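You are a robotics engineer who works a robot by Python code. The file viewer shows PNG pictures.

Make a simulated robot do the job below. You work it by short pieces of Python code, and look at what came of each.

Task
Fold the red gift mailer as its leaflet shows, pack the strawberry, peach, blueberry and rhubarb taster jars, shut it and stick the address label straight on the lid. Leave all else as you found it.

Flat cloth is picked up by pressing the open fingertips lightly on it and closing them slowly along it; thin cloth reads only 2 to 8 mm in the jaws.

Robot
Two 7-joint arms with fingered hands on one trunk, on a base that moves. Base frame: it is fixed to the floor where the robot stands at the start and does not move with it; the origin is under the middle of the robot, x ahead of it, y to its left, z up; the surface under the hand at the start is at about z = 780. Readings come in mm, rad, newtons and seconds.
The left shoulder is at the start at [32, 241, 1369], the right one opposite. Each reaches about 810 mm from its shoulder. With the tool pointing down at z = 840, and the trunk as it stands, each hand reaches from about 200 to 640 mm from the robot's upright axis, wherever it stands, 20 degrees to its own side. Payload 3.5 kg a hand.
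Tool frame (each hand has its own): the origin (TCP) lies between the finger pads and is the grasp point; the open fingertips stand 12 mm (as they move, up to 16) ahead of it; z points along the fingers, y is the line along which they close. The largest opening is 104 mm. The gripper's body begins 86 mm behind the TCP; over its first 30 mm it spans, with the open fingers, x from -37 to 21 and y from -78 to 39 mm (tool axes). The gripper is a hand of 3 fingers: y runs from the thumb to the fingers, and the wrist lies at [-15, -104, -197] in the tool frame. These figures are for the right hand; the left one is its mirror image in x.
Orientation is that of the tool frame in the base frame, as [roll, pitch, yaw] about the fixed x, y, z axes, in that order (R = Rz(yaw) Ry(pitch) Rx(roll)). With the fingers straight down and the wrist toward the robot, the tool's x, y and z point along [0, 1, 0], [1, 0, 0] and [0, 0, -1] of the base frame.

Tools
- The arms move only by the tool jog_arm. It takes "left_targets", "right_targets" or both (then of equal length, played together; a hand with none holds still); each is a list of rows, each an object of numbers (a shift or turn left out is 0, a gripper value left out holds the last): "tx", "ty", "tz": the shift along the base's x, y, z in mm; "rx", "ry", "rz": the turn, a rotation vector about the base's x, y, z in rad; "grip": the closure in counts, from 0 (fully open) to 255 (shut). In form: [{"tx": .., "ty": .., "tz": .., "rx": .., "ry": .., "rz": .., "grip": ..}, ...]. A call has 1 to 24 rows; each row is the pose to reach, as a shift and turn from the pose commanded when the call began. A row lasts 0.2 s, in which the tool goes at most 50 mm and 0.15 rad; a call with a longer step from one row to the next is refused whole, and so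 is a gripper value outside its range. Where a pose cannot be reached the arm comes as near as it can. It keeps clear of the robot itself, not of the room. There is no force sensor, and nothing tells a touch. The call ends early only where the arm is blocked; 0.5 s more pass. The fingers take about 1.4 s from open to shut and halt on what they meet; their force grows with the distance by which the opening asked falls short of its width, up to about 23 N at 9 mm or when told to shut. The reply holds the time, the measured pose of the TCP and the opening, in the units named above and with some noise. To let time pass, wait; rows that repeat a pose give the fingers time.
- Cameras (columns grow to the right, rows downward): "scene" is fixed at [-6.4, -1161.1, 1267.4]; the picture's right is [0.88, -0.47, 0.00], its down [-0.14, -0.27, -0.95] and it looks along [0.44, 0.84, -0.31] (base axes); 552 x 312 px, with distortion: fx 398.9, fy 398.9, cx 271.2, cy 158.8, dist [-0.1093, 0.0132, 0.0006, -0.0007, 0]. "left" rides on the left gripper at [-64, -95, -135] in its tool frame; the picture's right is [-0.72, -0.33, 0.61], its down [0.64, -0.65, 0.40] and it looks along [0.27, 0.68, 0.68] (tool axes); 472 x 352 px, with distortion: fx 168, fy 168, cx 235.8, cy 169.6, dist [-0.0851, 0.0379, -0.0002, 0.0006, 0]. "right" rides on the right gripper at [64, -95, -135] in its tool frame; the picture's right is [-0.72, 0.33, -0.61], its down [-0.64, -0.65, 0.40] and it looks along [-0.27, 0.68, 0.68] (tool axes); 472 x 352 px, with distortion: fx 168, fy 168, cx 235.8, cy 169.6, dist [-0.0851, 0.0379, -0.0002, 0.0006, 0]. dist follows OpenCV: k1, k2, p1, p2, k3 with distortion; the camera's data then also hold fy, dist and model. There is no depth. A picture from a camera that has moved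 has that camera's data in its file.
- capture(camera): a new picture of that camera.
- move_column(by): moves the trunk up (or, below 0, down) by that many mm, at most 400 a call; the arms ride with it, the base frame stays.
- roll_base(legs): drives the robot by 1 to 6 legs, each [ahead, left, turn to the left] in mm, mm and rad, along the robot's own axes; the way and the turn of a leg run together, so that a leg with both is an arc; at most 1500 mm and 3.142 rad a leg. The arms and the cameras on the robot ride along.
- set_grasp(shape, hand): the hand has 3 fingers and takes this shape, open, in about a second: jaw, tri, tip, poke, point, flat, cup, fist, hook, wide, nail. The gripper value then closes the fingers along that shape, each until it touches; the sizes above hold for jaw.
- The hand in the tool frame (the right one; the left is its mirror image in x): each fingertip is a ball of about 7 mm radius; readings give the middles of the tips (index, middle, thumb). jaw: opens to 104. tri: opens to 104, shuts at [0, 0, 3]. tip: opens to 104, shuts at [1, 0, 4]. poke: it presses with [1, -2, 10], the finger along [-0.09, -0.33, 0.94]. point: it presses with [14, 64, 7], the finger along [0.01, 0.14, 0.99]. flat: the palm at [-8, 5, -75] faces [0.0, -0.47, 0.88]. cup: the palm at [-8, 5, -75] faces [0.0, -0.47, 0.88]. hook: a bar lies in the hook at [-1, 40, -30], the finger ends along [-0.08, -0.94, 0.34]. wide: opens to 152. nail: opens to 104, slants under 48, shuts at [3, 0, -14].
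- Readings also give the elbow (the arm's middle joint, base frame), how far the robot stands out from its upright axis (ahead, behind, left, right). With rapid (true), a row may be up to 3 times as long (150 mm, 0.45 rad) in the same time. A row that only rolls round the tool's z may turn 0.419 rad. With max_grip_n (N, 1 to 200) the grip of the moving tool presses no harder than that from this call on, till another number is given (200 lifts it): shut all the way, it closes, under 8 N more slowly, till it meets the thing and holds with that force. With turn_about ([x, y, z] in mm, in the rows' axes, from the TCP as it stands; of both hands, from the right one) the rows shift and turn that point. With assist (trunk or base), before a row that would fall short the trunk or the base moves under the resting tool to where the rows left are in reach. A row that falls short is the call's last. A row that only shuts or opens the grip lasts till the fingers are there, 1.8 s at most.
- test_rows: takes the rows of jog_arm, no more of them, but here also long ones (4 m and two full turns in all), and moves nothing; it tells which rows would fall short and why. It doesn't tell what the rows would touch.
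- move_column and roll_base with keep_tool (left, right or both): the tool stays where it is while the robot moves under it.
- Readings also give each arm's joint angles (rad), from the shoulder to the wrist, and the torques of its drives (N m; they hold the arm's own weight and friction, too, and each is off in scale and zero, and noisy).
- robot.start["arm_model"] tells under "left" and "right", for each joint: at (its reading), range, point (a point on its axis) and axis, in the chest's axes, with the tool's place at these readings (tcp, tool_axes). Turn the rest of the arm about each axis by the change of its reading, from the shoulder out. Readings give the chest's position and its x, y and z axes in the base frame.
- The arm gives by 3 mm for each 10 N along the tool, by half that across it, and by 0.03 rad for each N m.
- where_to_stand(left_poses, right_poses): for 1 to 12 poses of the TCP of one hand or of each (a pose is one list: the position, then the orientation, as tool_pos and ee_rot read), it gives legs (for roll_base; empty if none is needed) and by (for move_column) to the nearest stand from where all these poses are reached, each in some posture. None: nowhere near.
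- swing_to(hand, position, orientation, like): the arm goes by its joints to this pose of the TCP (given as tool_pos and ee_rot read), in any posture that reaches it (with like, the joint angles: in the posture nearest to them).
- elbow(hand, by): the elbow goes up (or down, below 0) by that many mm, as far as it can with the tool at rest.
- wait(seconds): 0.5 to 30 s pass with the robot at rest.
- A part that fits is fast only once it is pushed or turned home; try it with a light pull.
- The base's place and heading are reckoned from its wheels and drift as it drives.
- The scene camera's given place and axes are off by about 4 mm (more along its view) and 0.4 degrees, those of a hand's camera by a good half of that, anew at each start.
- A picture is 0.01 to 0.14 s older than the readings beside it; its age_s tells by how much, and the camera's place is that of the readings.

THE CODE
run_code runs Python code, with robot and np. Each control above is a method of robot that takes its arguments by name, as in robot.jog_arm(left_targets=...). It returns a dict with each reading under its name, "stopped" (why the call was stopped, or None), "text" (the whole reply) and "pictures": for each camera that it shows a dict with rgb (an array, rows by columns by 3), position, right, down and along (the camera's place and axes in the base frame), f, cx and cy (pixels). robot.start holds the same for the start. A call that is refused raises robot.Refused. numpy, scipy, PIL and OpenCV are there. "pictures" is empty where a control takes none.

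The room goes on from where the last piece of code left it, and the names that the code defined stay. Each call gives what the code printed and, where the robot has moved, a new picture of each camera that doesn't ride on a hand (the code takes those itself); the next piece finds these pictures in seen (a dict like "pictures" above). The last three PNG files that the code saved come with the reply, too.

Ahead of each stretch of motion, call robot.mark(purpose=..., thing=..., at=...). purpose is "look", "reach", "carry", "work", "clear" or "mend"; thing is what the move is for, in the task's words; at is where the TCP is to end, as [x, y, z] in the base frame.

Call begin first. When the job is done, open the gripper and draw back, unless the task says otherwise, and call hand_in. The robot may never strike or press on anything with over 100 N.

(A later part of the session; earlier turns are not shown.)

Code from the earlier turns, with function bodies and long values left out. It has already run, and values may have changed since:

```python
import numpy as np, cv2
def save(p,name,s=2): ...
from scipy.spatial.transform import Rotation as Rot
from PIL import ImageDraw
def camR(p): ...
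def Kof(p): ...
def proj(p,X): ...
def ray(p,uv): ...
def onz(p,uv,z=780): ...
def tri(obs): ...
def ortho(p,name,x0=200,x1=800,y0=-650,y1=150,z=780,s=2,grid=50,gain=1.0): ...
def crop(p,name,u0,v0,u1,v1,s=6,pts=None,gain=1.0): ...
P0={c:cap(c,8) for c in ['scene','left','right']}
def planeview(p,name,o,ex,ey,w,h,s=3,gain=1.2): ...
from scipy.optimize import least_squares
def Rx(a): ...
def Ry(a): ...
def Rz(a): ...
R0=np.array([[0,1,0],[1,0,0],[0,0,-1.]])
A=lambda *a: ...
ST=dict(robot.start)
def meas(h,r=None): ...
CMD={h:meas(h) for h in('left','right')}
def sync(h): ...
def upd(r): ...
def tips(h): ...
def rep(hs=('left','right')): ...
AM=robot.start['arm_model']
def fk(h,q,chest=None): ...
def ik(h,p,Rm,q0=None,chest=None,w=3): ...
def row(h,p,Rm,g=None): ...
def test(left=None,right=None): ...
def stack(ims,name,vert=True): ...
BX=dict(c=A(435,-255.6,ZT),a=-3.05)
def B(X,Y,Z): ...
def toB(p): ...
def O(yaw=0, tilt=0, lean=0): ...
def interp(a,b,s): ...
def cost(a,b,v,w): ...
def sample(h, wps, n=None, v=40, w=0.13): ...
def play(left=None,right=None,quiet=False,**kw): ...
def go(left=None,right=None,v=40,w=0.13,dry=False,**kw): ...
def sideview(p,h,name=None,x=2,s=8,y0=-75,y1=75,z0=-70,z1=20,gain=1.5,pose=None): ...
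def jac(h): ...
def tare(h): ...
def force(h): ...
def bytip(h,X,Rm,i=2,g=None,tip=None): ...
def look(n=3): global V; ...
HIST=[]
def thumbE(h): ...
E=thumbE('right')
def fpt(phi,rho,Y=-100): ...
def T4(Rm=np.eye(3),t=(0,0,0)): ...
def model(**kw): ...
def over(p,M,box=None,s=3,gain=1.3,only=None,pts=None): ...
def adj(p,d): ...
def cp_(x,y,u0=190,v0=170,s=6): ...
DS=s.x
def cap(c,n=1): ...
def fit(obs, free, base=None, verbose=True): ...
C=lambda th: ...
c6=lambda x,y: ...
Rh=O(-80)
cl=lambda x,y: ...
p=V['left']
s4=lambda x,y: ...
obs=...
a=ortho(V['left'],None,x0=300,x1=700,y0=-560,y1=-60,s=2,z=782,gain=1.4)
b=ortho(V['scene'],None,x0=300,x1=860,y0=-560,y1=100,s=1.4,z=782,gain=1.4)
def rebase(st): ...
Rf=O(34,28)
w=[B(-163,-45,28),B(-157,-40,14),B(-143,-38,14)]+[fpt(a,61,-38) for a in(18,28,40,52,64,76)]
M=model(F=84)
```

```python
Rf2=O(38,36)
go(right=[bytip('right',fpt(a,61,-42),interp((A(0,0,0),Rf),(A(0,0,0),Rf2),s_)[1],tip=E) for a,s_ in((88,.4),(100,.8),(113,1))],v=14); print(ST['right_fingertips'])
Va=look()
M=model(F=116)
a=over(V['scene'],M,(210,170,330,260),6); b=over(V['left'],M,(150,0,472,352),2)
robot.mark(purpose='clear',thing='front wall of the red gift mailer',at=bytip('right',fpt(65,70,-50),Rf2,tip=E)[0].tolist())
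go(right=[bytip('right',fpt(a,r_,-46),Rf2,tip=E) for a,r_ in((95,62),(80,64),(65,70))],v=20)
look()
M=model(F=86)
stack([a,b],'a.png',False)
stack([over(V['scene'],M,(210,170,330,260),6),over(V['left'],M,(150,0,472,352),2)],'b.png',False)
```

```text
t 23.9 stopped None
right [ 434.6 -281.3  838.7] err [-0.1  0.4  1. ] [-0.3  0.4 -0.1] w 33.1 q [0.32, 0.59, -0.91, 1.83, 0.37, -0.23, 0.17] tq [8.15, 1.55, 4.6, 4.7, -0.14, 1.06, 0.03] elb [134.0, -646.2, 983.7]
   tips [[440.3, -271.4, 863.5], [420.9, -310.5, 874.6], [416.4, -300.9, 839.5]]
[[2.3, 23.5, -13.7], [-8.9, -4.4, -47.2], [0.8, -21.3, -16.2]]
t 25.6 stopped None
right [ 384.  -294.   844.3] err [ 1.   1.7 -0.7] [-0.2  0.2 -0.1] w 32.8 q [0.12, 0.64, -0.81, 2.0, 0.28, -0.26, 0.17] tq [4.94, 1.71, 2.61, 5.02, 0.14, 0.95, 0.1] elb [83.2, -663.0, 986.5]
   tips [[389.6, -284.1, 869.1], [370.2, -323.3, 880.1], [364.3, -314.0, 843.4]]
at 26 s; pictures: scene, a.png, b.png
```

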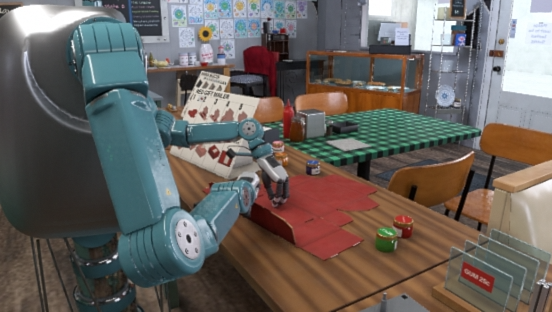

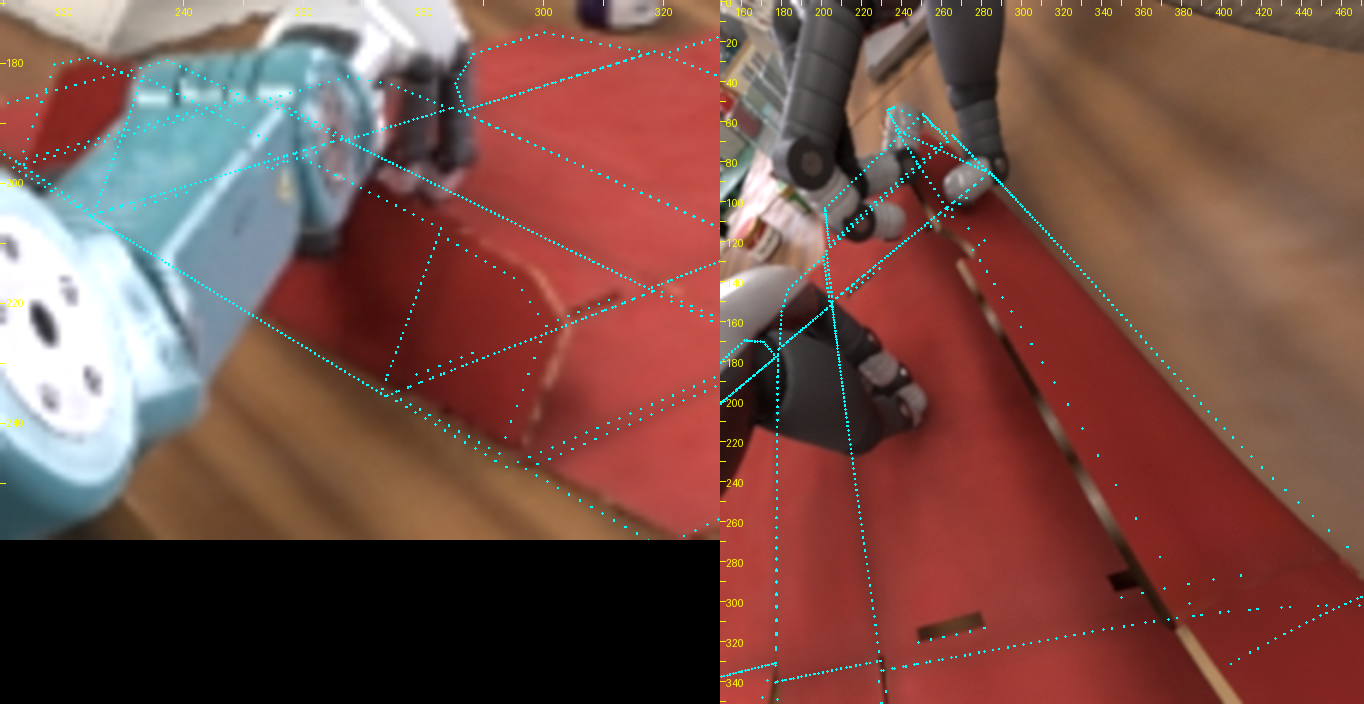

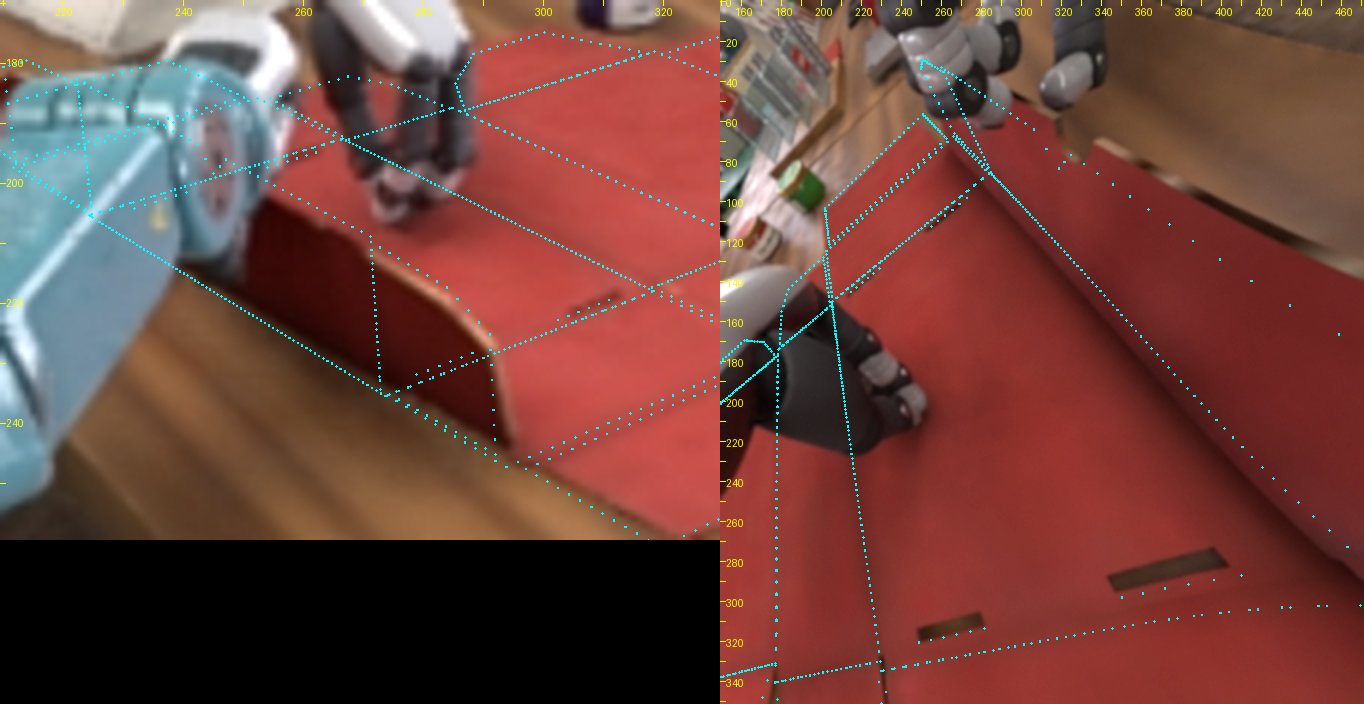

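```python
def lp(M,n,ab): return (M[n][0]@A(ab[0],ab[1],ab[2] if len(ab)>2 else 0,1))[:3]
def fit(obs,free,base=None,verbose=True,pri=None):
    base=dict(base or {})
    def f(x):
        M=model(**{**base,**dict(zip(free,x))}); o=[]
        for ob in obs:
            p,n,ab,uv=ob
            if isinstance(ab,list):
                a,b=lp(M,n,ab[0]),lp(M,n,ab[1]); d=ray(p,uv)[0]; nn=np.cross(a-p['position'],b-p['position']); o.append(p['f']*(nn@d)/np.linalg.norm(nn))
            else: o+=list(proj(p,lp(M,n,ab))-uv)
        return np.r_[o,1e-2*(x-x0)]
    x0=np.array([base.get(k,0.) for k in free],float)
    s=least_squares(f,x0,x_scale=1.0); out={**base,**{k:round(float(v),1) for k,v in zip(free,s.x)}}
    if verbose: print(out,'res',s.fun[:-len(free)].round(1))
    return out
cl=lambda x,y:cp_(x-720,y,150,0,2)
for p,pts,F0 in((Va['left'],[(1177,626),(1060,430),(962,262)],118),(V['left'],[(1363,279),(1250,218),(1098,141)],78)):
    obs=[(p,'base',(-25,109.7,1),cl(1111,583)),(p,'base',(25,109.7,1),cl(983,618)),(p,'base',(56,109.7,1),cl(919,633))]+[(p,'F',[(-73.5,-100,0),(-73.5,100,0)],cl(*q)) for q in pts]
    fit(obs,['x','y','yaw','F'],dict(F=F0))
```

```text
{'F': 119.6, 'x': 1.6, 'y': -3.7, 'yaw': 1.0} res [ 1.5 -0.7 -1.1 -0.2 -1.3  0.7 -0.2  0.2 -0. ]
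{'F': 79.4, 'x': 1.4, 'y': -3.7, 'yaw': 0.8} res [ 1.6 -0.5 -1.2 -0.2 -1.4  0.5  0.9 -1.1  0.1]
at 26 s; pictures: none, as the robot has not moved
```

```python
BX['c']=A(463.3,-249,780);BX['a']=11.3
Rf3=O(46,40)
robot.mark(purpose='work',thing='front wall of the red gift mailer (overfold)',at=bytip('right',fpt(124.5,61,-58),Rf3,tip=E)[0].tolist())
go(right=[bytip('right',fpt(a,61,-58),Rf3,tip=E) for a in (72,86,100,112,124.5)],v=18); print(ST['right_fingertips'])
Va=look()
robot.mark(purpose='clear',thing='front wall of the red gift mailer',at=bytip('right',B(-100,-110,105),Rf3,tip=E)[0].tolist())
go(right=[bytip('right',fpt(a,r_,-58),Rf3,tip=E) for a,r_ in((110,61),(95,62),(80,64),(74,76))]+[bytip('right',B(-100,-110,105),Rf3,tip=E)],v=22)
look()
stack([over(Va['left'],model(F=131),(150,0,472,352),2),over(V['left'],model(F=89),(150,0,472,352),2)],'a.png',False)
over(V['scene'],model(F=89),(190,150,430,280),5).save('b.png')
```

```text
t 27.0 stopped None
right [ 445.7 -293.5  834.2] err [-1.2  1.3  0.6] [-0.2  0.3 -0.1] w 34.2 q [0.62, 0.72, -1.26, 1.67, 0.48, 0.1, 0.27] tq [9.53, 2.51, 6.1, 2.82, 0.03, 0.53, -0.12] elb [186.1, -674.2, 1028.4]
   tips [[448.9, -284.4, 859.8], [435.1, -326.5, 867.7], [427.2, -316.5, 831.0]]
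[[2.3, 23.5, -13.7], [-8.9, -4.4, -47.2], [3.1, -24.7, -16.3]]
t 28.7 stopped None
right [ 402.1 -357.1  885.1] err [ 0.4 -0.3 -2.2] [-0.3  0.2 -0.2] w 33.4 q [0.52, 1.01, -1.16, 1.98, 0.51, 0.09, 0.28] tq [6.84, 3.99, 4.15, 3.62, 0.16, 0.97, 0.15] elb [143.3, -738.3, 1074.9]
   tips [[405.2, -348.0, 910.6], [391.4, -390.0, 918.7], [385.6, -381.3, 881.2]]
at 29 s; pictures: scene, a.png, b.png
```

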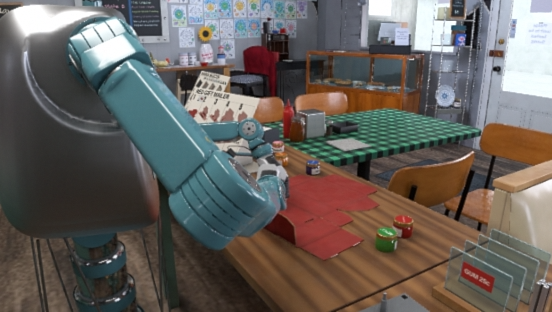

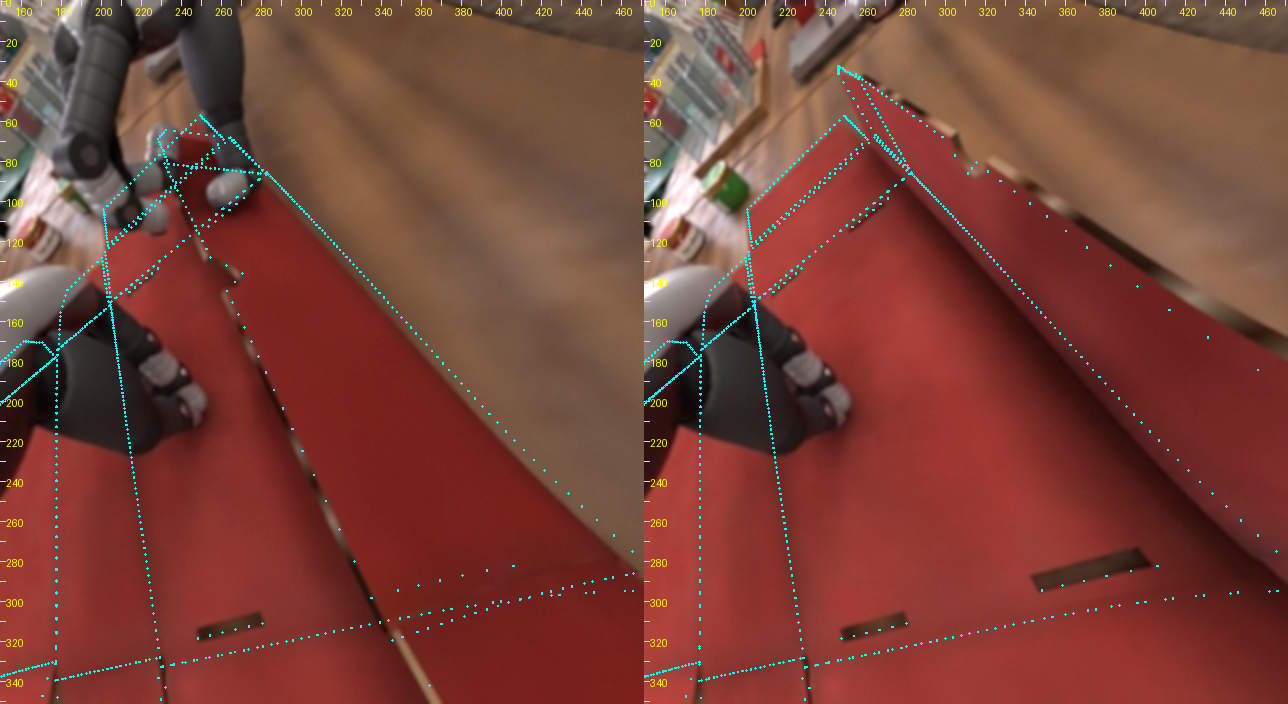

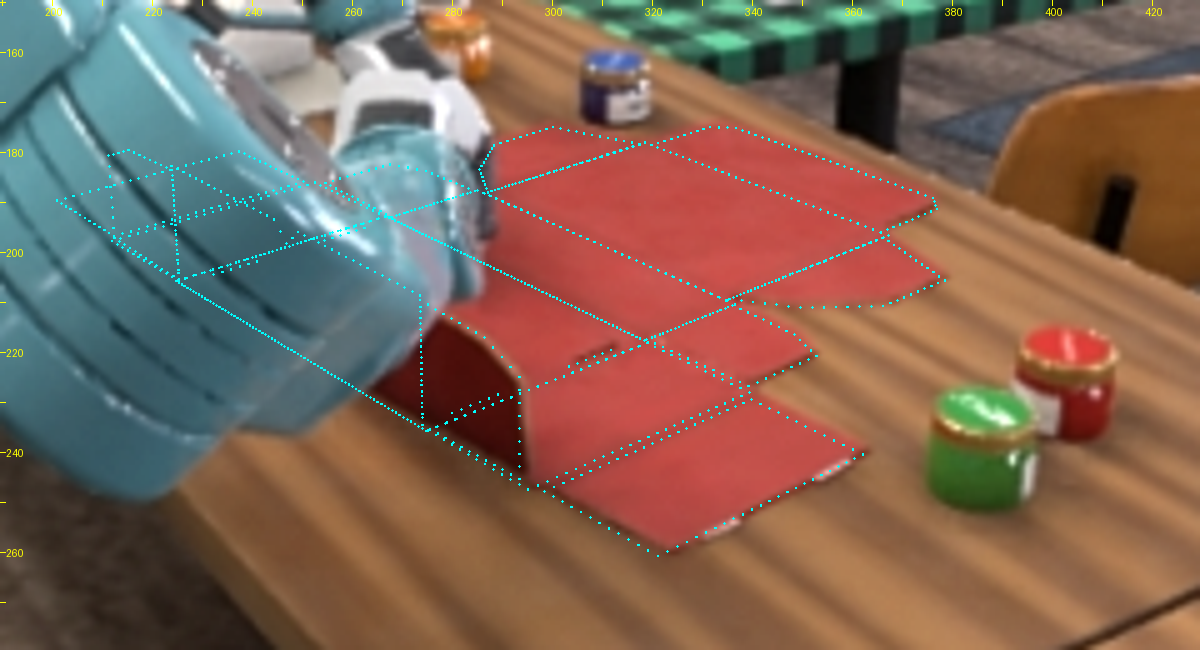

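```python
IDX=A(1,57.7,3.1)
def SC(psi,tau,roll=0): return Rz(BX['a'])@Ry(-roll)@Rz(-BX['a'])@O(psi-180,-tau)
q=np.array(ST['right_joint angles'])
for psi in(45,60,90):
    for tau in(45,55):
        p,Rm,_=bytip('right',B(176,-150,10),SC(psi,tau),tip=IDX)
        for q7 in(-2.5,2.5):
            qq,e,pts=ik('right',p,Rm,q0=[.7,.4,-.6,1.2,0,-1,q7],w=1)
            print(psi,tau,np.round(qq,2).tolist(),round(e,1),pts[3].round(),pts[5].round())
p,Rm,_=bytip('right',B(176,-150,10),SC(55,50),tip=IDX)
e_=Rot.from_matrix(Rm).as_euler('xyz')
print(robot.where_to_stand(right_poses=[list(p)+list(e_)])['text'])
sideview(adj(P0['scene'],DS),'right','a.png',x=3,s=7,y0=-80,y1=90,z0=-110,z1=25,pose=(A(440.5,-161.6,1056.9),R0))
```

```text
45 45 [1.57, 0.13, -2.19, 1.04, 1.57, -0.76, -2.97] 96.0 [ 354. -515. 1191.] [ 529. -355. 1042.]
45 45 [1.25, -0.16, -0.43, 0.2, 0.43, -1.18, 2.39] 35.5 [ 336. -438. 1141.] [ 596. -382. 1052.]
45 55 [1.59, 0.2, -2.25, 1.11, 1.57, -0.55, -2.97] 80.3 [ 353. -537. 1195.] [ 524. -386. 1032.]
45 55 [1.23, -0.12, -0.28, 0.2, 0.46, -1.1, 2.26] 13.4 [ 337. -454. 1135.] [ 597. -413. 1040.]
60 45 [1.7, 0.09, -2.48, 1.21, 1.57, -0.51, -2.97] 122.1 [ 358. -507. 1223.] [ 502. -366. 1030.]
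60 45 [1.26, -0.15, -0.44, 0.2, 0.47, -1.21, 2.11] 37.6 [ 337. -441. 1142.] [ 597. -389. 1053.]
60 55 [1.71, 0.15, -2.54, 1.24, 1.55, -0.29, -2.97] 111.5 [ 357. -526. 1225.] [ 501. -400. 1022.]
60 55 [1.24, -0.1, -0.29, 0.2, 0.52, -1.16, 1.97] 23.5 [ 338. -460. 1136.] [ 600. -425. 1043.]
90 45 [1.72, 0.17, -2.54, 1.39, 1.08, -0.37, -2.97] 167.0 [ 356. -532. 1227.] [ 469. -394. 1011.]
90 45 [1.27, -0.13, -0.47, 0.2, 0.52, -1.27, 1.58] 45.7 [ 339. -447. 1143.] [ 600. -399. 1057.]
90 55 [1.69, 0.25, -2.54, 1.36, 1.02, -0.17, -2.97] 168.1 [ 352. -555. 1219.] [ 476. -428. 1002.]
90 55 [1.26, -0.07, -0.36, 0.2, 0.62, -1.28, 1.47] 49.6 [ 341. -467. 1140.] [ 604. -437. 1051.]
legs: [[75.0, 0.0, 0.0]]
by: -200.0
at 29 s; pictures: scene, a.png
```

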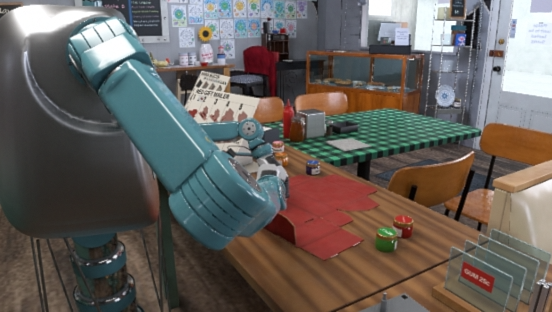

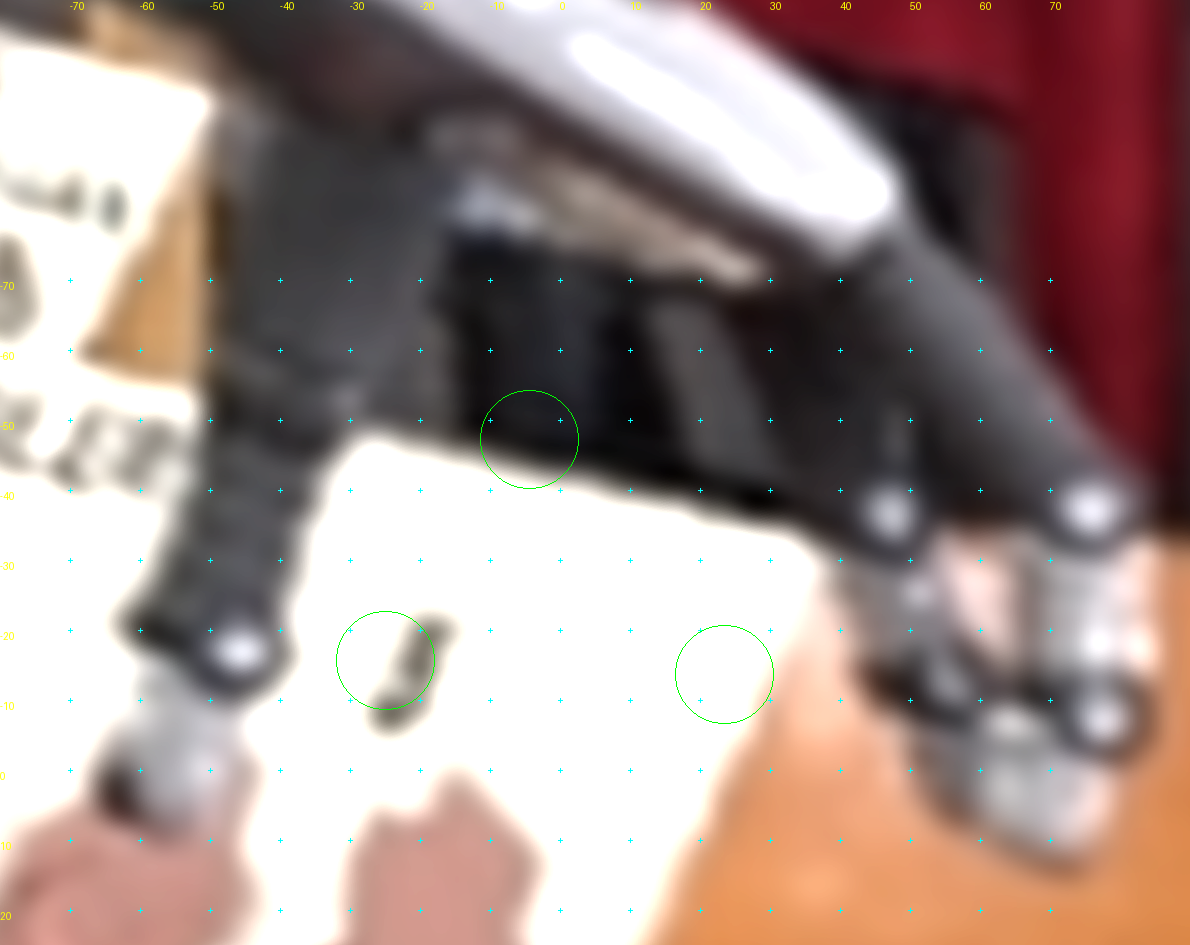

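```python
Rs=O(45,10); E=A(1.9,-21.7,-14.6)   # centre of the thumb's end ball
w=[bytip('right',B(0,-140,105),O(45,25),tip=E),bytip('right',B(120,-160,70),Rs,tip=E),bytip('right',B(168,-157,28),Rs,tip=E)]
print(go(right=w+[bytip('right',B(185,-140,5),Rs,tip=E)],dry=True))
robot.mark(purpose='reach',thing='back wall and lid of the red gift mailer',at=w[-1][0].tolist())
go(right=w)
look()
def bortho(p,name=None,X0=-100,X1=300,Y0=-300,Y1=100,Z=2,s=3,gain=1.4,M=None,grid=20):
    I=planeview(p,None,B(X1,Y1,Z),-Rz(BX['a'])[:,1],-Rz(BX['a'])[:,0],Y1-Y0,X1-X0,s=s,gain=gain); D=ImageDraw.Draw(I)
    for x in range(int(np.ceil(X0/grid))*grid,X1+1,grid):
        for y in range(int(np.ceil(Y0/grid))*grid,Y1+1,grid):
            u=(Y1-y)*s;v=(X1-x)*s; D.line([u-2,v,u+2,v],fill=(255,255,0));D.line([u,v-2,u,v+2],fill=(255,255,0))
        D.text((2,(X1-x)*s-5),str(x),fill=(255,255,0))
    for y in range(int(np.ceil(Y0/grid))*grid,Y1+1,grid): D.text(((Y1-y)*s-8,2),str(y),fill=(255,255,0))
    for n,(T,X) in (M or {}).items():
        X=toB(X)
        for a,b in zip(X,np.roll(X,-1,0)):
            for q_ in a+(b-a)*np.linspace(0,1,max(2,int(np.linalg.norm(b-a)/4)))[:,None]:
                if abs(q_[2]-Z)<4: u=(Y1-q_[1])*s;v=(X1-q_[0])*s; D.ellipse([u-.8,v-.8,u+.8,v+.8],fill=(0,255,255))
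    if name:I.save(name)
    return I
stack([bortho(V['right'],X0=40,X1=260,Y0=-230,Y1=-50,s=4,M=model(F=87)),over(V['right'],None,(60,60,330,330),3,pts=[B(176,-140,2)])],'a.png',False)
```

```text
right hand would fall short: row 8, 9 (row 8: joint 3 at its end (1 is at the shoulder); short by 31.0 mm and 0.0 rad; the last pose is in reach with the trunk moved by -150.0 mm; with assist the robot looks for a place from which the rows are in reach)
right fingertips at the last pose, as now bent (base frame): [[697.0, -312.0, 791.0], [688.0, -346.0, 819.0], [672.0, -352.0, 784.0]]
t 31.0 stopped None
right [ 649.2 -356.8  817.7] err [-24.5  -5.6  20.3] [ 0.  -0.2  0.1] w 33.4 q [1.35, 0.04, -2.58, 0.28, 0.42, 0.7, 1.57] tq [15.46, 0.12, 1.92, -3.89, 0.68, -0.05, 0.07] elb [333.7, -494.8, 1121.4]
   tips [[658.7, -338.2, 835.3], [649.5, -372.2, 863.4], [633.4, -379.2, 828.8]]
at 31 s; pictures: scene, a.png
```

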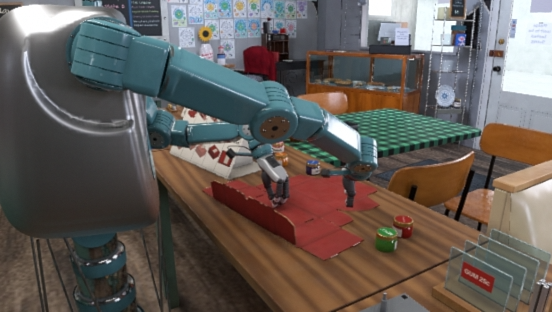

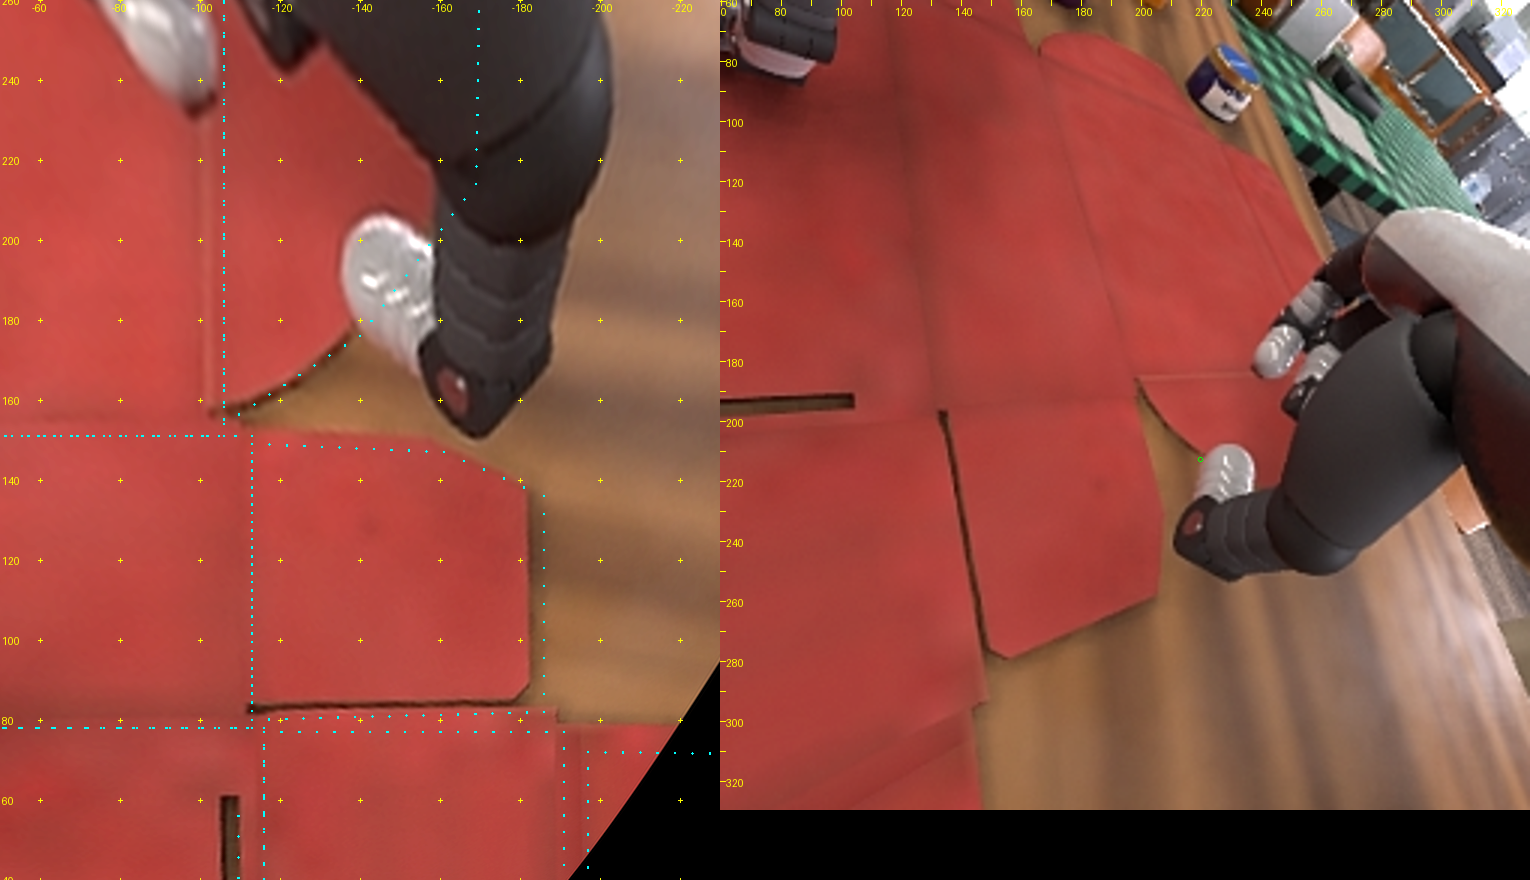

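```python
print(LAST['text'][:300]); print([k for k in LAST if not k.startswith(('left','right'))])
sync('right')
cl0=CMD['left']
robot.mark(purpose='reach',thing='back wall and lid of the red gift mailer',at=w[-1][0].tolist())
r=robot.roll_base(legs=[[90,0,0]],keep_tool='both'); upd(r); print(r['text'][:200]); rep()
print(ST['robot x, y, heading'],ST['chest position'])
```

```text
t: 31.0
left_tool_pos: [486.8, -228.2, 794.2]
left_ee_rot: [3.132, -0.004, 0.352]
left_gripper_width: 0.0
left_shape: jaw
left_fingertips: [[-3.9, 3.0, 2.3], [9.0, 1.2, 2.7], [2.4, -2.6, 1.9]]
left_joint angles: [0.632, 0.192, -0.682, 1.34, 0.869, -1.133, -0.702]
left_joint torques: [3.45, 0.87, -0.
['stopped', 'text', 't', 'trunk travel left (down, up)', 'robot x, y, heading', 'stands out', 'chest position', 'chest axes', 'pictures']
t: 33.5
left_tool_pos: [486.2, -228.2, 793.5]
left_ee_rot: [3.133, -0.004, 0.35]
left_gripper_width: 0.0
left_shape: jaw
left_fingertips: [[-3.9, 3.0, 2.3], [9.0, 1.2, 2.7], [2.4, -2.6, 1.9]]
left_joi
t 33.5 stopped None
left [ 486.2 -228.2  793.5] err [ 0.8 -1.4  7. ] [-0.4 -0.4  0. ] w 0.0 q [0.4, 0.31, -0.72, 1.74, 0.74, -1.17, -0.51] tq [1.95, 1.62, -0.33, -1.27, -0.37, -0.42, -0.22] elb [251.9, 57.1, 965.9]
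   tips [[483.6, -232.4, 791.2], [495.1, -226.3, 790.8], [487.6, -224.9, 791.6]]
right [ 649.3 -355.1  817.7] err [0.1 1.7 0. ] [-0.1 -0.1 -0.2] w 33.4 q [1.57, 0.43, -2.33, 1.26, 0.42, 0.13, 1.2] tq [14.41, 0.01, 4.15, -1.31, 0.23, 0.34, 0.13] elb [425.8, -602.8, 1186.1]
   tips [[658.9, -336.6, 835.3], [649.5, -370.4, 863.4], [633.4, -377.4, 828.8]]
[86.5, -258.9, 0.002] [124.4, -256.1, 1239.9]
at 33 s; pictures: scene
```

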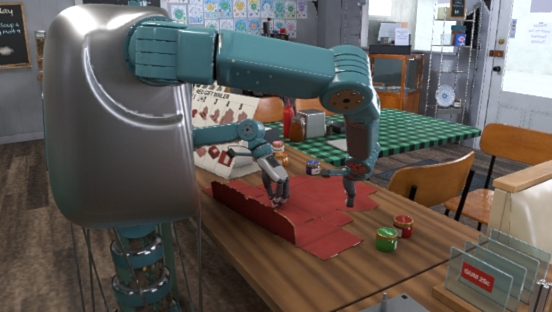

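```python
def hinge(pose,th,X=78,Z=2):
    # rotate a pose with the back wall by th degrees
    Rm=Rz(BX['a'])@Ry(-th)@Rz(-BX['a']); o=B(X,0,Z); return (o+Rm@(pose[0]-o),Rm@pose[1])+tuple(pose[2:])
p0=bytip('right',B(182,-140,7),Rs,tip=E)
print(test(right=[p0]+[hinge(p0,t) for t in(10,20,30,40,50,60)]))
def family(h,p,Rm,q0=None):
    q=np.array(q0 if q0 is not None else ST[h+'_joint angles']); lo,hi=np.array(AM[h]['range']).T
    for q3 in np.arange(-2.3,0.6,.3):
        def f(x):
            a,b,_=fk(h,np.r_[x[:2],q3,x[2:]]); return np.r_[a-p,300*Rot.from_matrix(b@Rm.T).as_rotvec()]
        s=least_squares(f,np.r_[q[:2],q[3:]]); q=np.r_[s.x[:2],q3,s.x[2:]]; print(np.round(q,2).tolist(),round(s.cost,1),fk(h,q)[2][3].round())
family('right',*meas('right'))
print()
for t in (0,30,55):
    qq,e,pts=ik('right',*hinge(p0,t)[:2],q0=[.9,.4,-1,1.2,.5,-.6,.3],w=1); print(t,np.round(qq,2).tolist(),round(e,1),toB(pts[3]).round(),toB(pts[5]).round(),toB(pts[6]).round())
```

```text
every row is in reach
right fingertips at the last pose, as now bent (base frame): [[616.0, -329.0, 907.0], [591.0, -366.0, 907.0], [613.0, -364.0, 875.0]]
[1.55, 0.43, -2.3, 1.25, 0.29, 0.13, 1.31] 0.0 [ 423. -603. 1185.]
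[1.4, 0.52, -2.0, 1.25, -0.96, 0.19, 2.35] 0.0 [ 407. -623. 1153.]
[1.24, 0.56, -1.7, 1.25, -1.39, 0.34, 2.58] 0.0 [ 389. -632. 1121.]
[1.07, 0.55, -1.4, 1.25, -1.62, 0.5, 2.61] 0.0 [ 371. -631. 1088.]
[0.91, 0.51, -1.1, 1.25, -1.79, 0.65, 2.57] 0.0 [ 353. -621. 1056.]
[0.76, 0.41, -0.8, 1.25, -1.96, 0.82, 2.49] 0.0 [ 335. -599. 1026.]
[0.65, 0.27, -0.5, 1.25, -2.14, 0.99, 2.38] 0.0 [ 319. -564. 1000.]
[0.58, 0.09, -0.2, 1.25, -2.35, 1.15, 2.23] 0.0 [ 308. -518.  984.]
[0.57, -0.11, 0.1, 1.25, -2.57, 1.29, 2.05] 0.0 [ 305. -465.  983.]
[0.62, -0.3, 0.4, 1.25, -2.81, 1.38, 1.85] 0.0 [ 311. -417.  998.]

0 [0.85, 0.19, -0.74, 0.8, 1.27, -0.76, -0.97] 0.0 [-153. -259.  253.] [ 114. -232.  172.] [ 142. -204.  135.]
30 [0.86, 0.59, -1.29, 1.37, 0.39, -0.03, 0.17] 0.0 [-204. -358.  270.] [  24. -232.  168.] [  67. -204.  149.]
55 [0.4, 0.53, -0.8, 1.51, 0.17, 0.25, -0.2] 0.0 [-290. -333.  206.] [ -41. -232.  129.] [   6. -204.  131.]
at 33 s; pictures: scene
```

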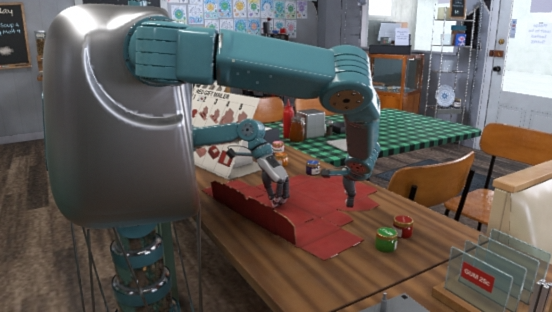

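```python
_play=play
def play(left=None,right=None,quiet=False,**kw):
    r=_play(left,right,quiet,**kw)
    extra=[l for l in r['text'].split('\n') if not l.startswith(('t:','left_','right_','trunk travel','robot x','stands out','chest '))]
    if extra:
        print('NOTE',extra)
        if any('short' in l for l in extra):
            for h,x in(('left',left),('right',right)):
                if x and any(h in l for l in extra if 'short' in l): sync(h)
    return r
print([l for l in LAST['text'].split('\n') if not l.startswith(('t:','left_','right_'))])
def ok(left=None,right=None,**kw):
    t=go(left=left,right=right,dry=True,**kw); 
    if not t.startswith('every row'): print(t); return False
    return True
go(right=[bytip('right',B(172,-156,16),Rs,tip=E)],v=20); tare('right')
look()
stack([bortho(V['right'],X0=100,X1=240,Y0=-210,Y1=-70,s=6,M=model(F=87),grid=10),over(V['right'],None,(170,150,290,270),7,pts=[B(176,-140,2)])],'a.png',False)
```

```text
['right hand out of reach, approached as far as the arm can: row 8 (row 8: joint 3 at its end (1 is at the shoulder); short by 33.0 mm and 0.0 rad)', "right joints allow a turn about the tool's z of: [0.0, 0.0]", 'trunk travel left (down, up): [-334.0, 420.0]', 'robot x, y, heading: [0.7, -259.6, 0.003]', 'stands out: [686.0, 240.0, 354.0, 305.0]', 'chest position: [34.5, -257.9, 1239.6]', 'chest axes: [[0.9949, 0.0032, -0.1007], [-0.0032, 1.0, 0.0], [0.1007, 0.0004, 0.9949]]']
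t 35.0 stopped None
right [ 676.1 -349.7  785.6] err [-1.3 -0.3  0.2] [ 0.  -0.2 -0.1] w 33.4 q [1.45, 0.28, -2.36, 0.94, 0.43, 0.28, 1.25] tq [14.13, 0.18, 4.04, -1.94, 0.26, 0.32, 0.08] elb [431.2, -562.7, 1152.4]
   tips [[685.7, -331.2, 803.2], [676.4, -365.1, 831.3], [660.3, -372.0, 796.7]]
NOTE ["right joints allow a turn about the tool's z of: [2.269, -0.349]"]
at 35 s; pictures: scene, a.png
```

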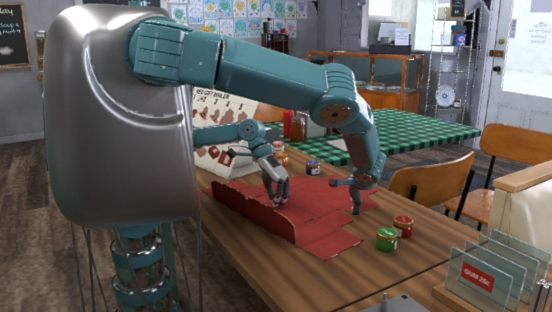

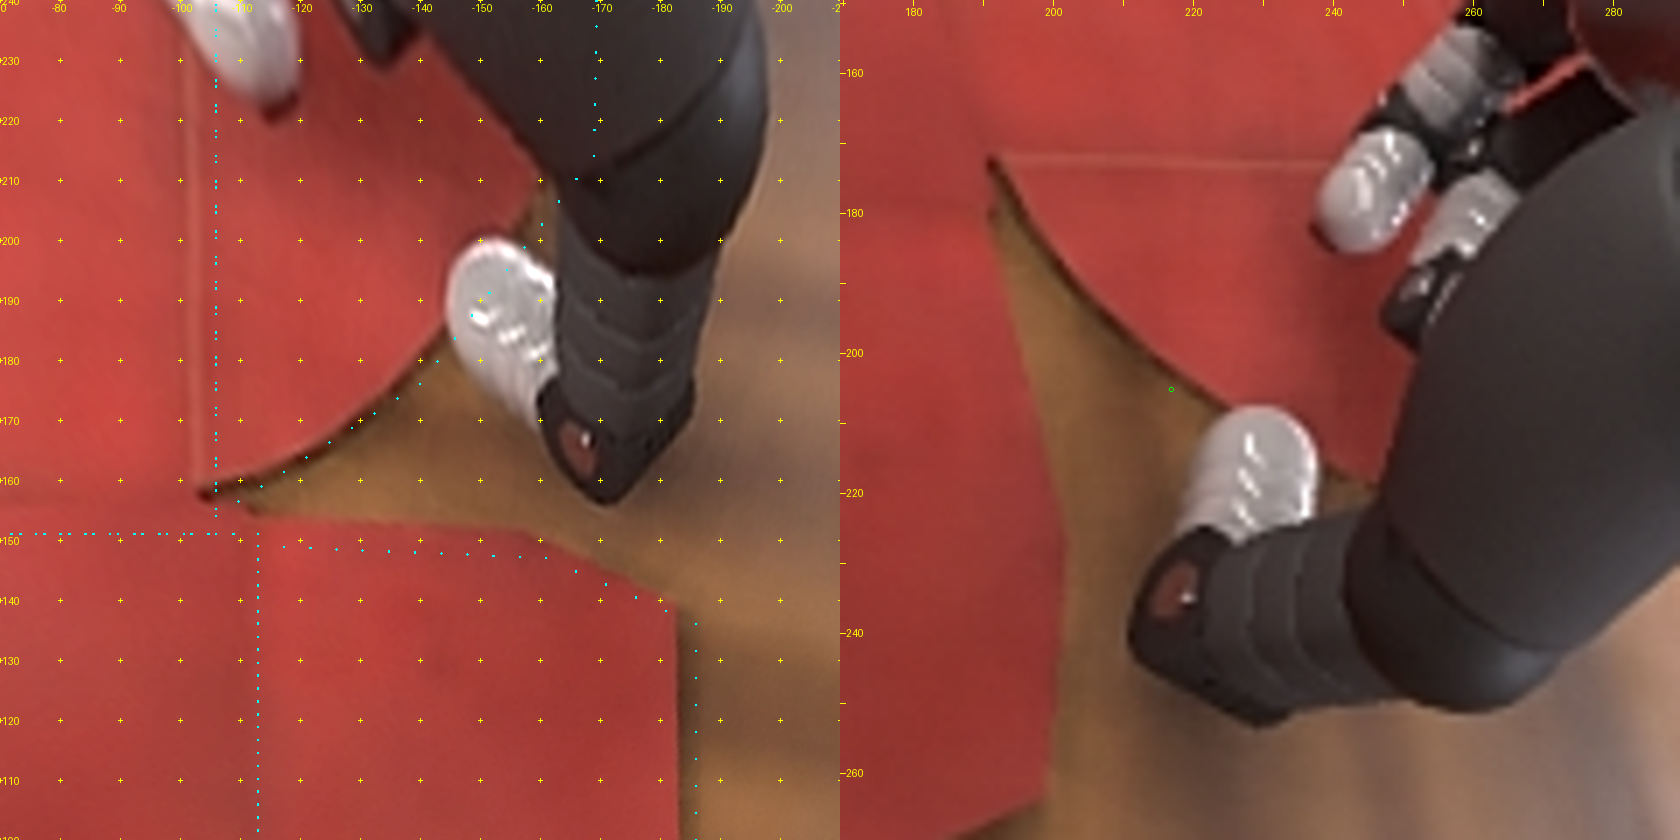

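```python
def play(left=None,right=None,quiet=False,**kw):
    r=_play(left,right,quiet,**kw)
    extra=[l for l in r['text'].split('\n') if not l.startswith(('t:','left_','right_','trunk travel','robot x','stands out','chest ')) and 'joints allow' not in l]
    if extra:
        print('NOTE',extra)
        for h,x in(('left',left),('right',right)):
            if x and any(l.startswith(h) for l in extra if 'short' in l): sync(h)
    return r
def Epos(h,E_=None):
    p,Rm=meas(h); return toB(p+Rm@(np.array(ST[h+'_fingertips'][2])+1.7*A(0,.92,.39)))
for z in(8,5):
    go(right=[bytip('right',B(168,-150,z),Rs,tip=E)],v=10); print(z,'E',Epos('right'),force('right'),ST['right_fingertips'][2])
```

```text
t 35.9 stopped None
right [ 670.9 -344.2  778.1] err [-1.4  0.1  0.7] [ 0.  -0.2 -0.1] w 33.4 q [1.43, 0.28, -2.34, 0.94, 0.43, 0.27, 1.23] tq [13.19, -0.6, 3.49, -1.97, 0.23, 0.09, 0.06] elb [429.2, -560.5, 1144.4]
   tips [[680.5, -325.7, 795.7], [671.2, -359.6, 823.8], [655.1, -366.5, 789.2]]
8 E [ 166.2 -151.7    8.8] [-2.2 -1.8  4. ] [0.7, -25.0, -15.7]
t 36.4 stopped None
right [ 671.2 -345.1  776.4] err [-1.1 -0.8  2. ] [-0.2 -0.2 -0.1] w 34.2 q [1.43, 0.27, -2.35, 0.93, 0.43, 0.27, 1.23] tq [12.15, -0.64, 2.34, -1.48, 0.15, 0.25, 0.12] elb [427.1, -559.6, 1147.0]
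   tips [[680.8, -326.5, 794.0], [671.4, -360.3, 822.2], [656.1, -366.4, 787.5]]
5 E [ 167.2 -151.8    7.1] [-0.6 -1.2  4.9] [0.6, -23.8, -15.5]
at 36 s; pictures: scene
```

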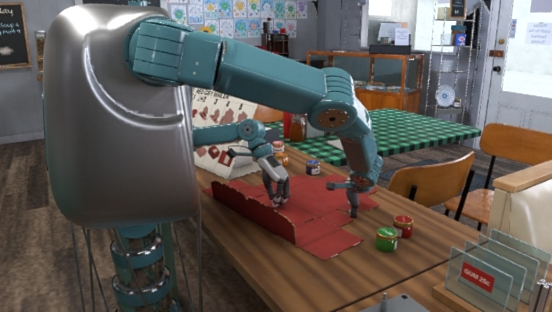

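```python
robot.mark(purpose='work',thing='back wall and lid of the red gift mailer (get under it)',at=bytip('right',B(180,-138,5),Rs,tip=E)[0].tolist())
go(right=[bytip('right',B(180,-138,5),Rs,tip=E)],v=6); print('E',Epos('right'),force('right'),ST['right_fingertips'][2])
look()
stack([bortho(V['right'],X0=100,X1=240,Y0=-210,Y1=-70,s=5,M=model(F=87),grid=10),over(V['scene'],None,(320,175,390,235),12)],'a.png',False)
```

```text
t 37.4 stopped None
right [ 679.3 -331.6  776.4] err [-2.4 -1.4  2. ] [-0.3 -0.1 -0.1] w 34.0 q [1.42, 0.21, -2.38, 0.85, 0.44, 0.3, 1.28] tq [12.93, -0.95, 2.96, -1.3, 0.3, 0.09, 0.1] elb [431.8, -540.5, 1142.7]
   tips [[688.9, -313.0, 793.9], [679.6, -346.7, 822.2], [662.5, -353.4, 786.8]]
E [ 176.  -140.2    6.4] [-0.9 -1.7  3.7] [1.8, -25.3, -14.9]
at 37 s; pictures: scene, a.png
```

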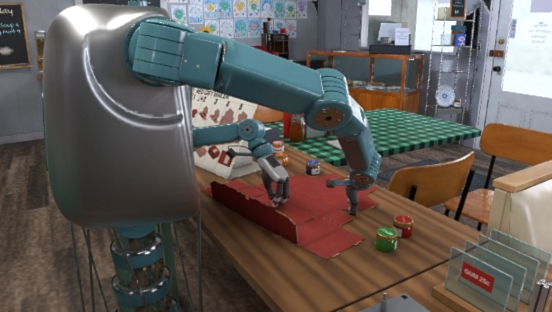

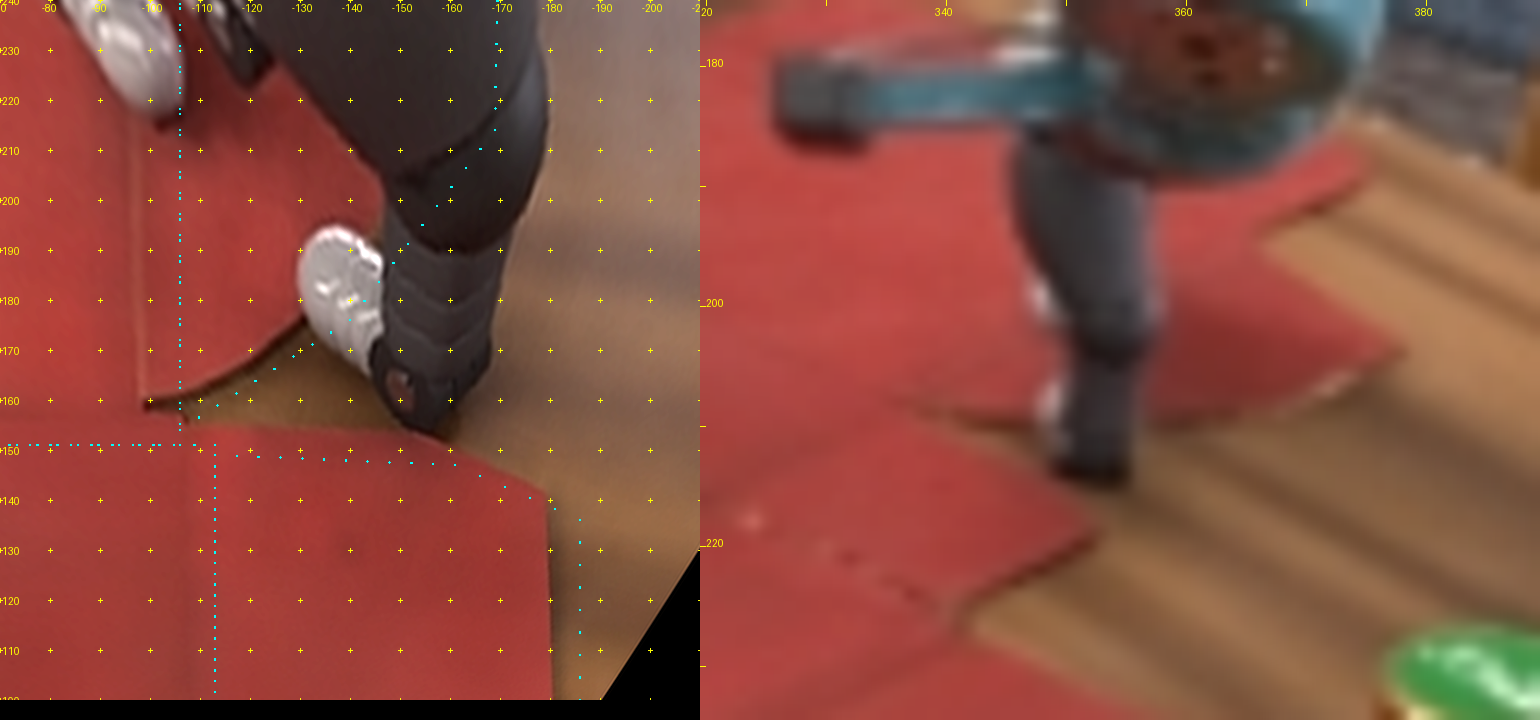

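```python
pS=CMD['right']
robot.mark(purpose='work',thing='back wall and lid of the red gift mailer (fold up)',at=hinge(pS,55,X=82,Z=2.5)[0].tolist())
play(right=[hinge(pS,t,X=82,Z=2.5) for t in(2,5,9,14)]); print('E',Epos('right'),ST['right_fingertips'][2])
look()
stack([over(V['right'],None,(150,130,300,280),5),over(V['scene'],None,(270,160,400,250),8)],'a.png',False)
```

```text
t 38.6 stopped None
right [ 679.  -330.   804.1] err [-1.2  0.5  1.3] [-0.  -0.2 -0.1] w 33.0 q [1.24, 0.47, -1.86, 1.16, 0.3, 0.04, 0.84] tq [12.98, -0.08, 5.13, 0.43, 0.09, 0.52, 0.14] elb [397.9, -609.5, 1112.5]
   tips [[684.0, -312.4, 824.3], [668.5, -347.5, 847.8], [661.5, -351.3, 809.5]]
E [ 175.6 -137.9   29.4] [1.3, -23.8, -14.8]
at 39 s; pictures: scene, a.png
```

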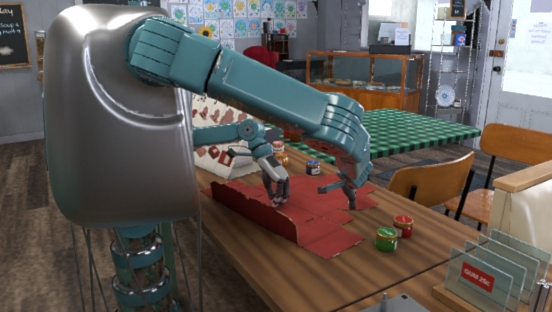

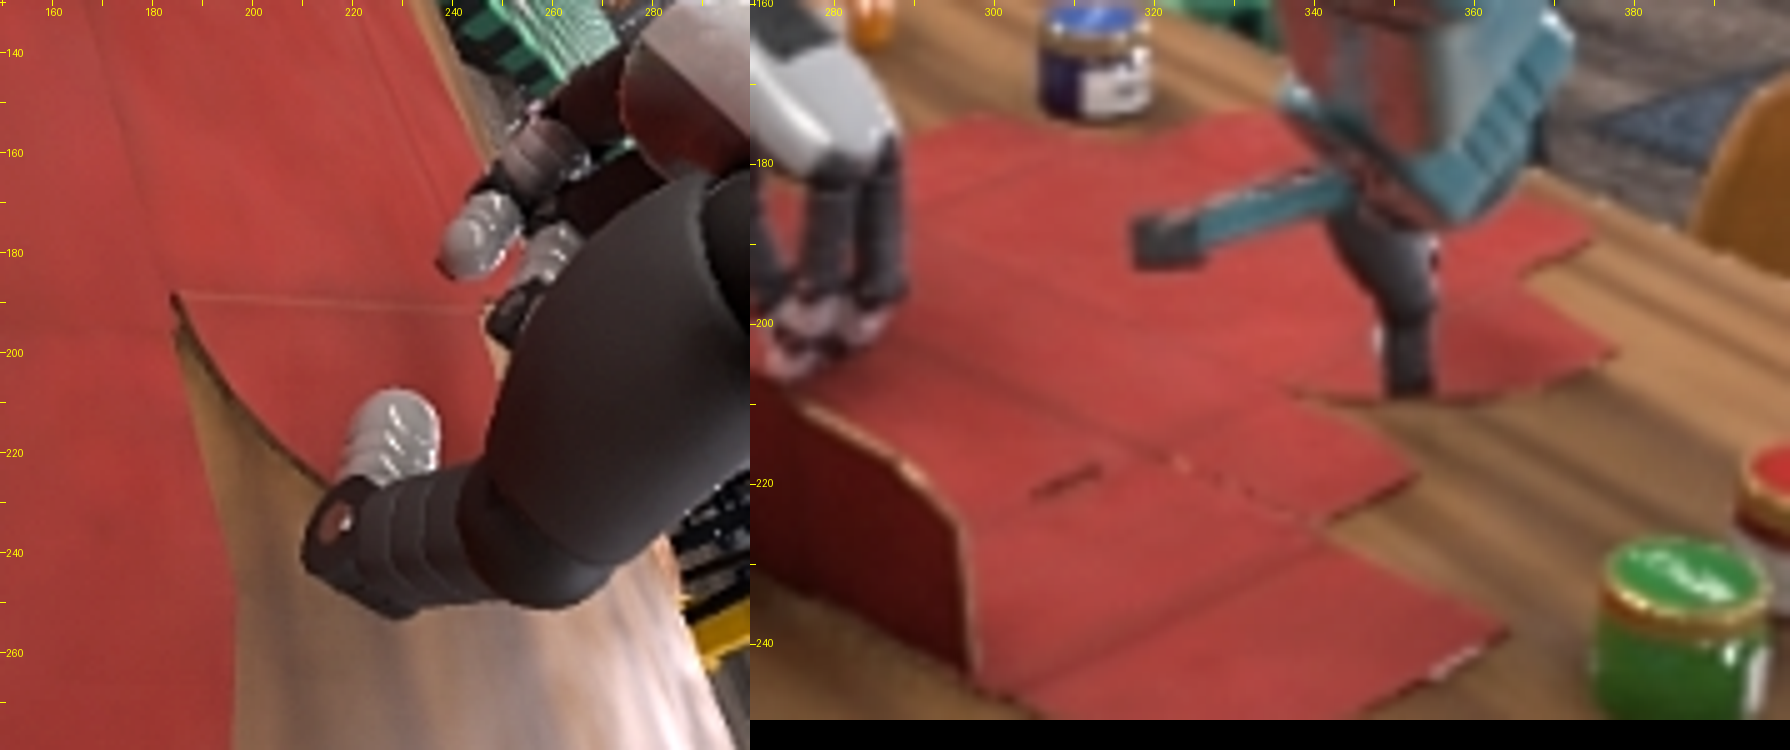

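```python
print([(i,t) for i,(t,_) in enumerate(HIST)])
h=dict(HIST)
ims=[crop(h[16.8]['left'],None,240,45,285,85,14,gain=1.6),crop(h[25.6]['left'],None,300,20,350,60,14,gain=1.6),crop(h[13.1]['left'],None,320,45,360,85,14,gain=1.6)]
stack(ims,'a.png',False)
ims=[crop(P0['right'],None,185,225,230,275,12,gain=1.6),crop(P0['left'],None,245,235,290,280,12,gain=1.6),crop(P0['right'],None,228,140,275,185,12,gain=1.6)]
stack(ims,'b.png',False)
ims=[crop(h[27.0]['left'],None,185,70,275,125,10,gain=1.8),crop(h[11.5]['right'],None,225,150,275,200,12,gain=2)]
stack(ims,'c.png',False)
```

```text
[(0, 11.5), (1, 13.1), (2, 14.8), (3, 16.8), (4, 20.4), (5, 22.7), (6, 23.9), (7, 25.6), (8, 27.0), (9, 28.7), (10, 31.0), (11, 35.0), (12, 37.4), (13, 38.6)]
at 39 s; pictures: a.png, b.png, c.png
```

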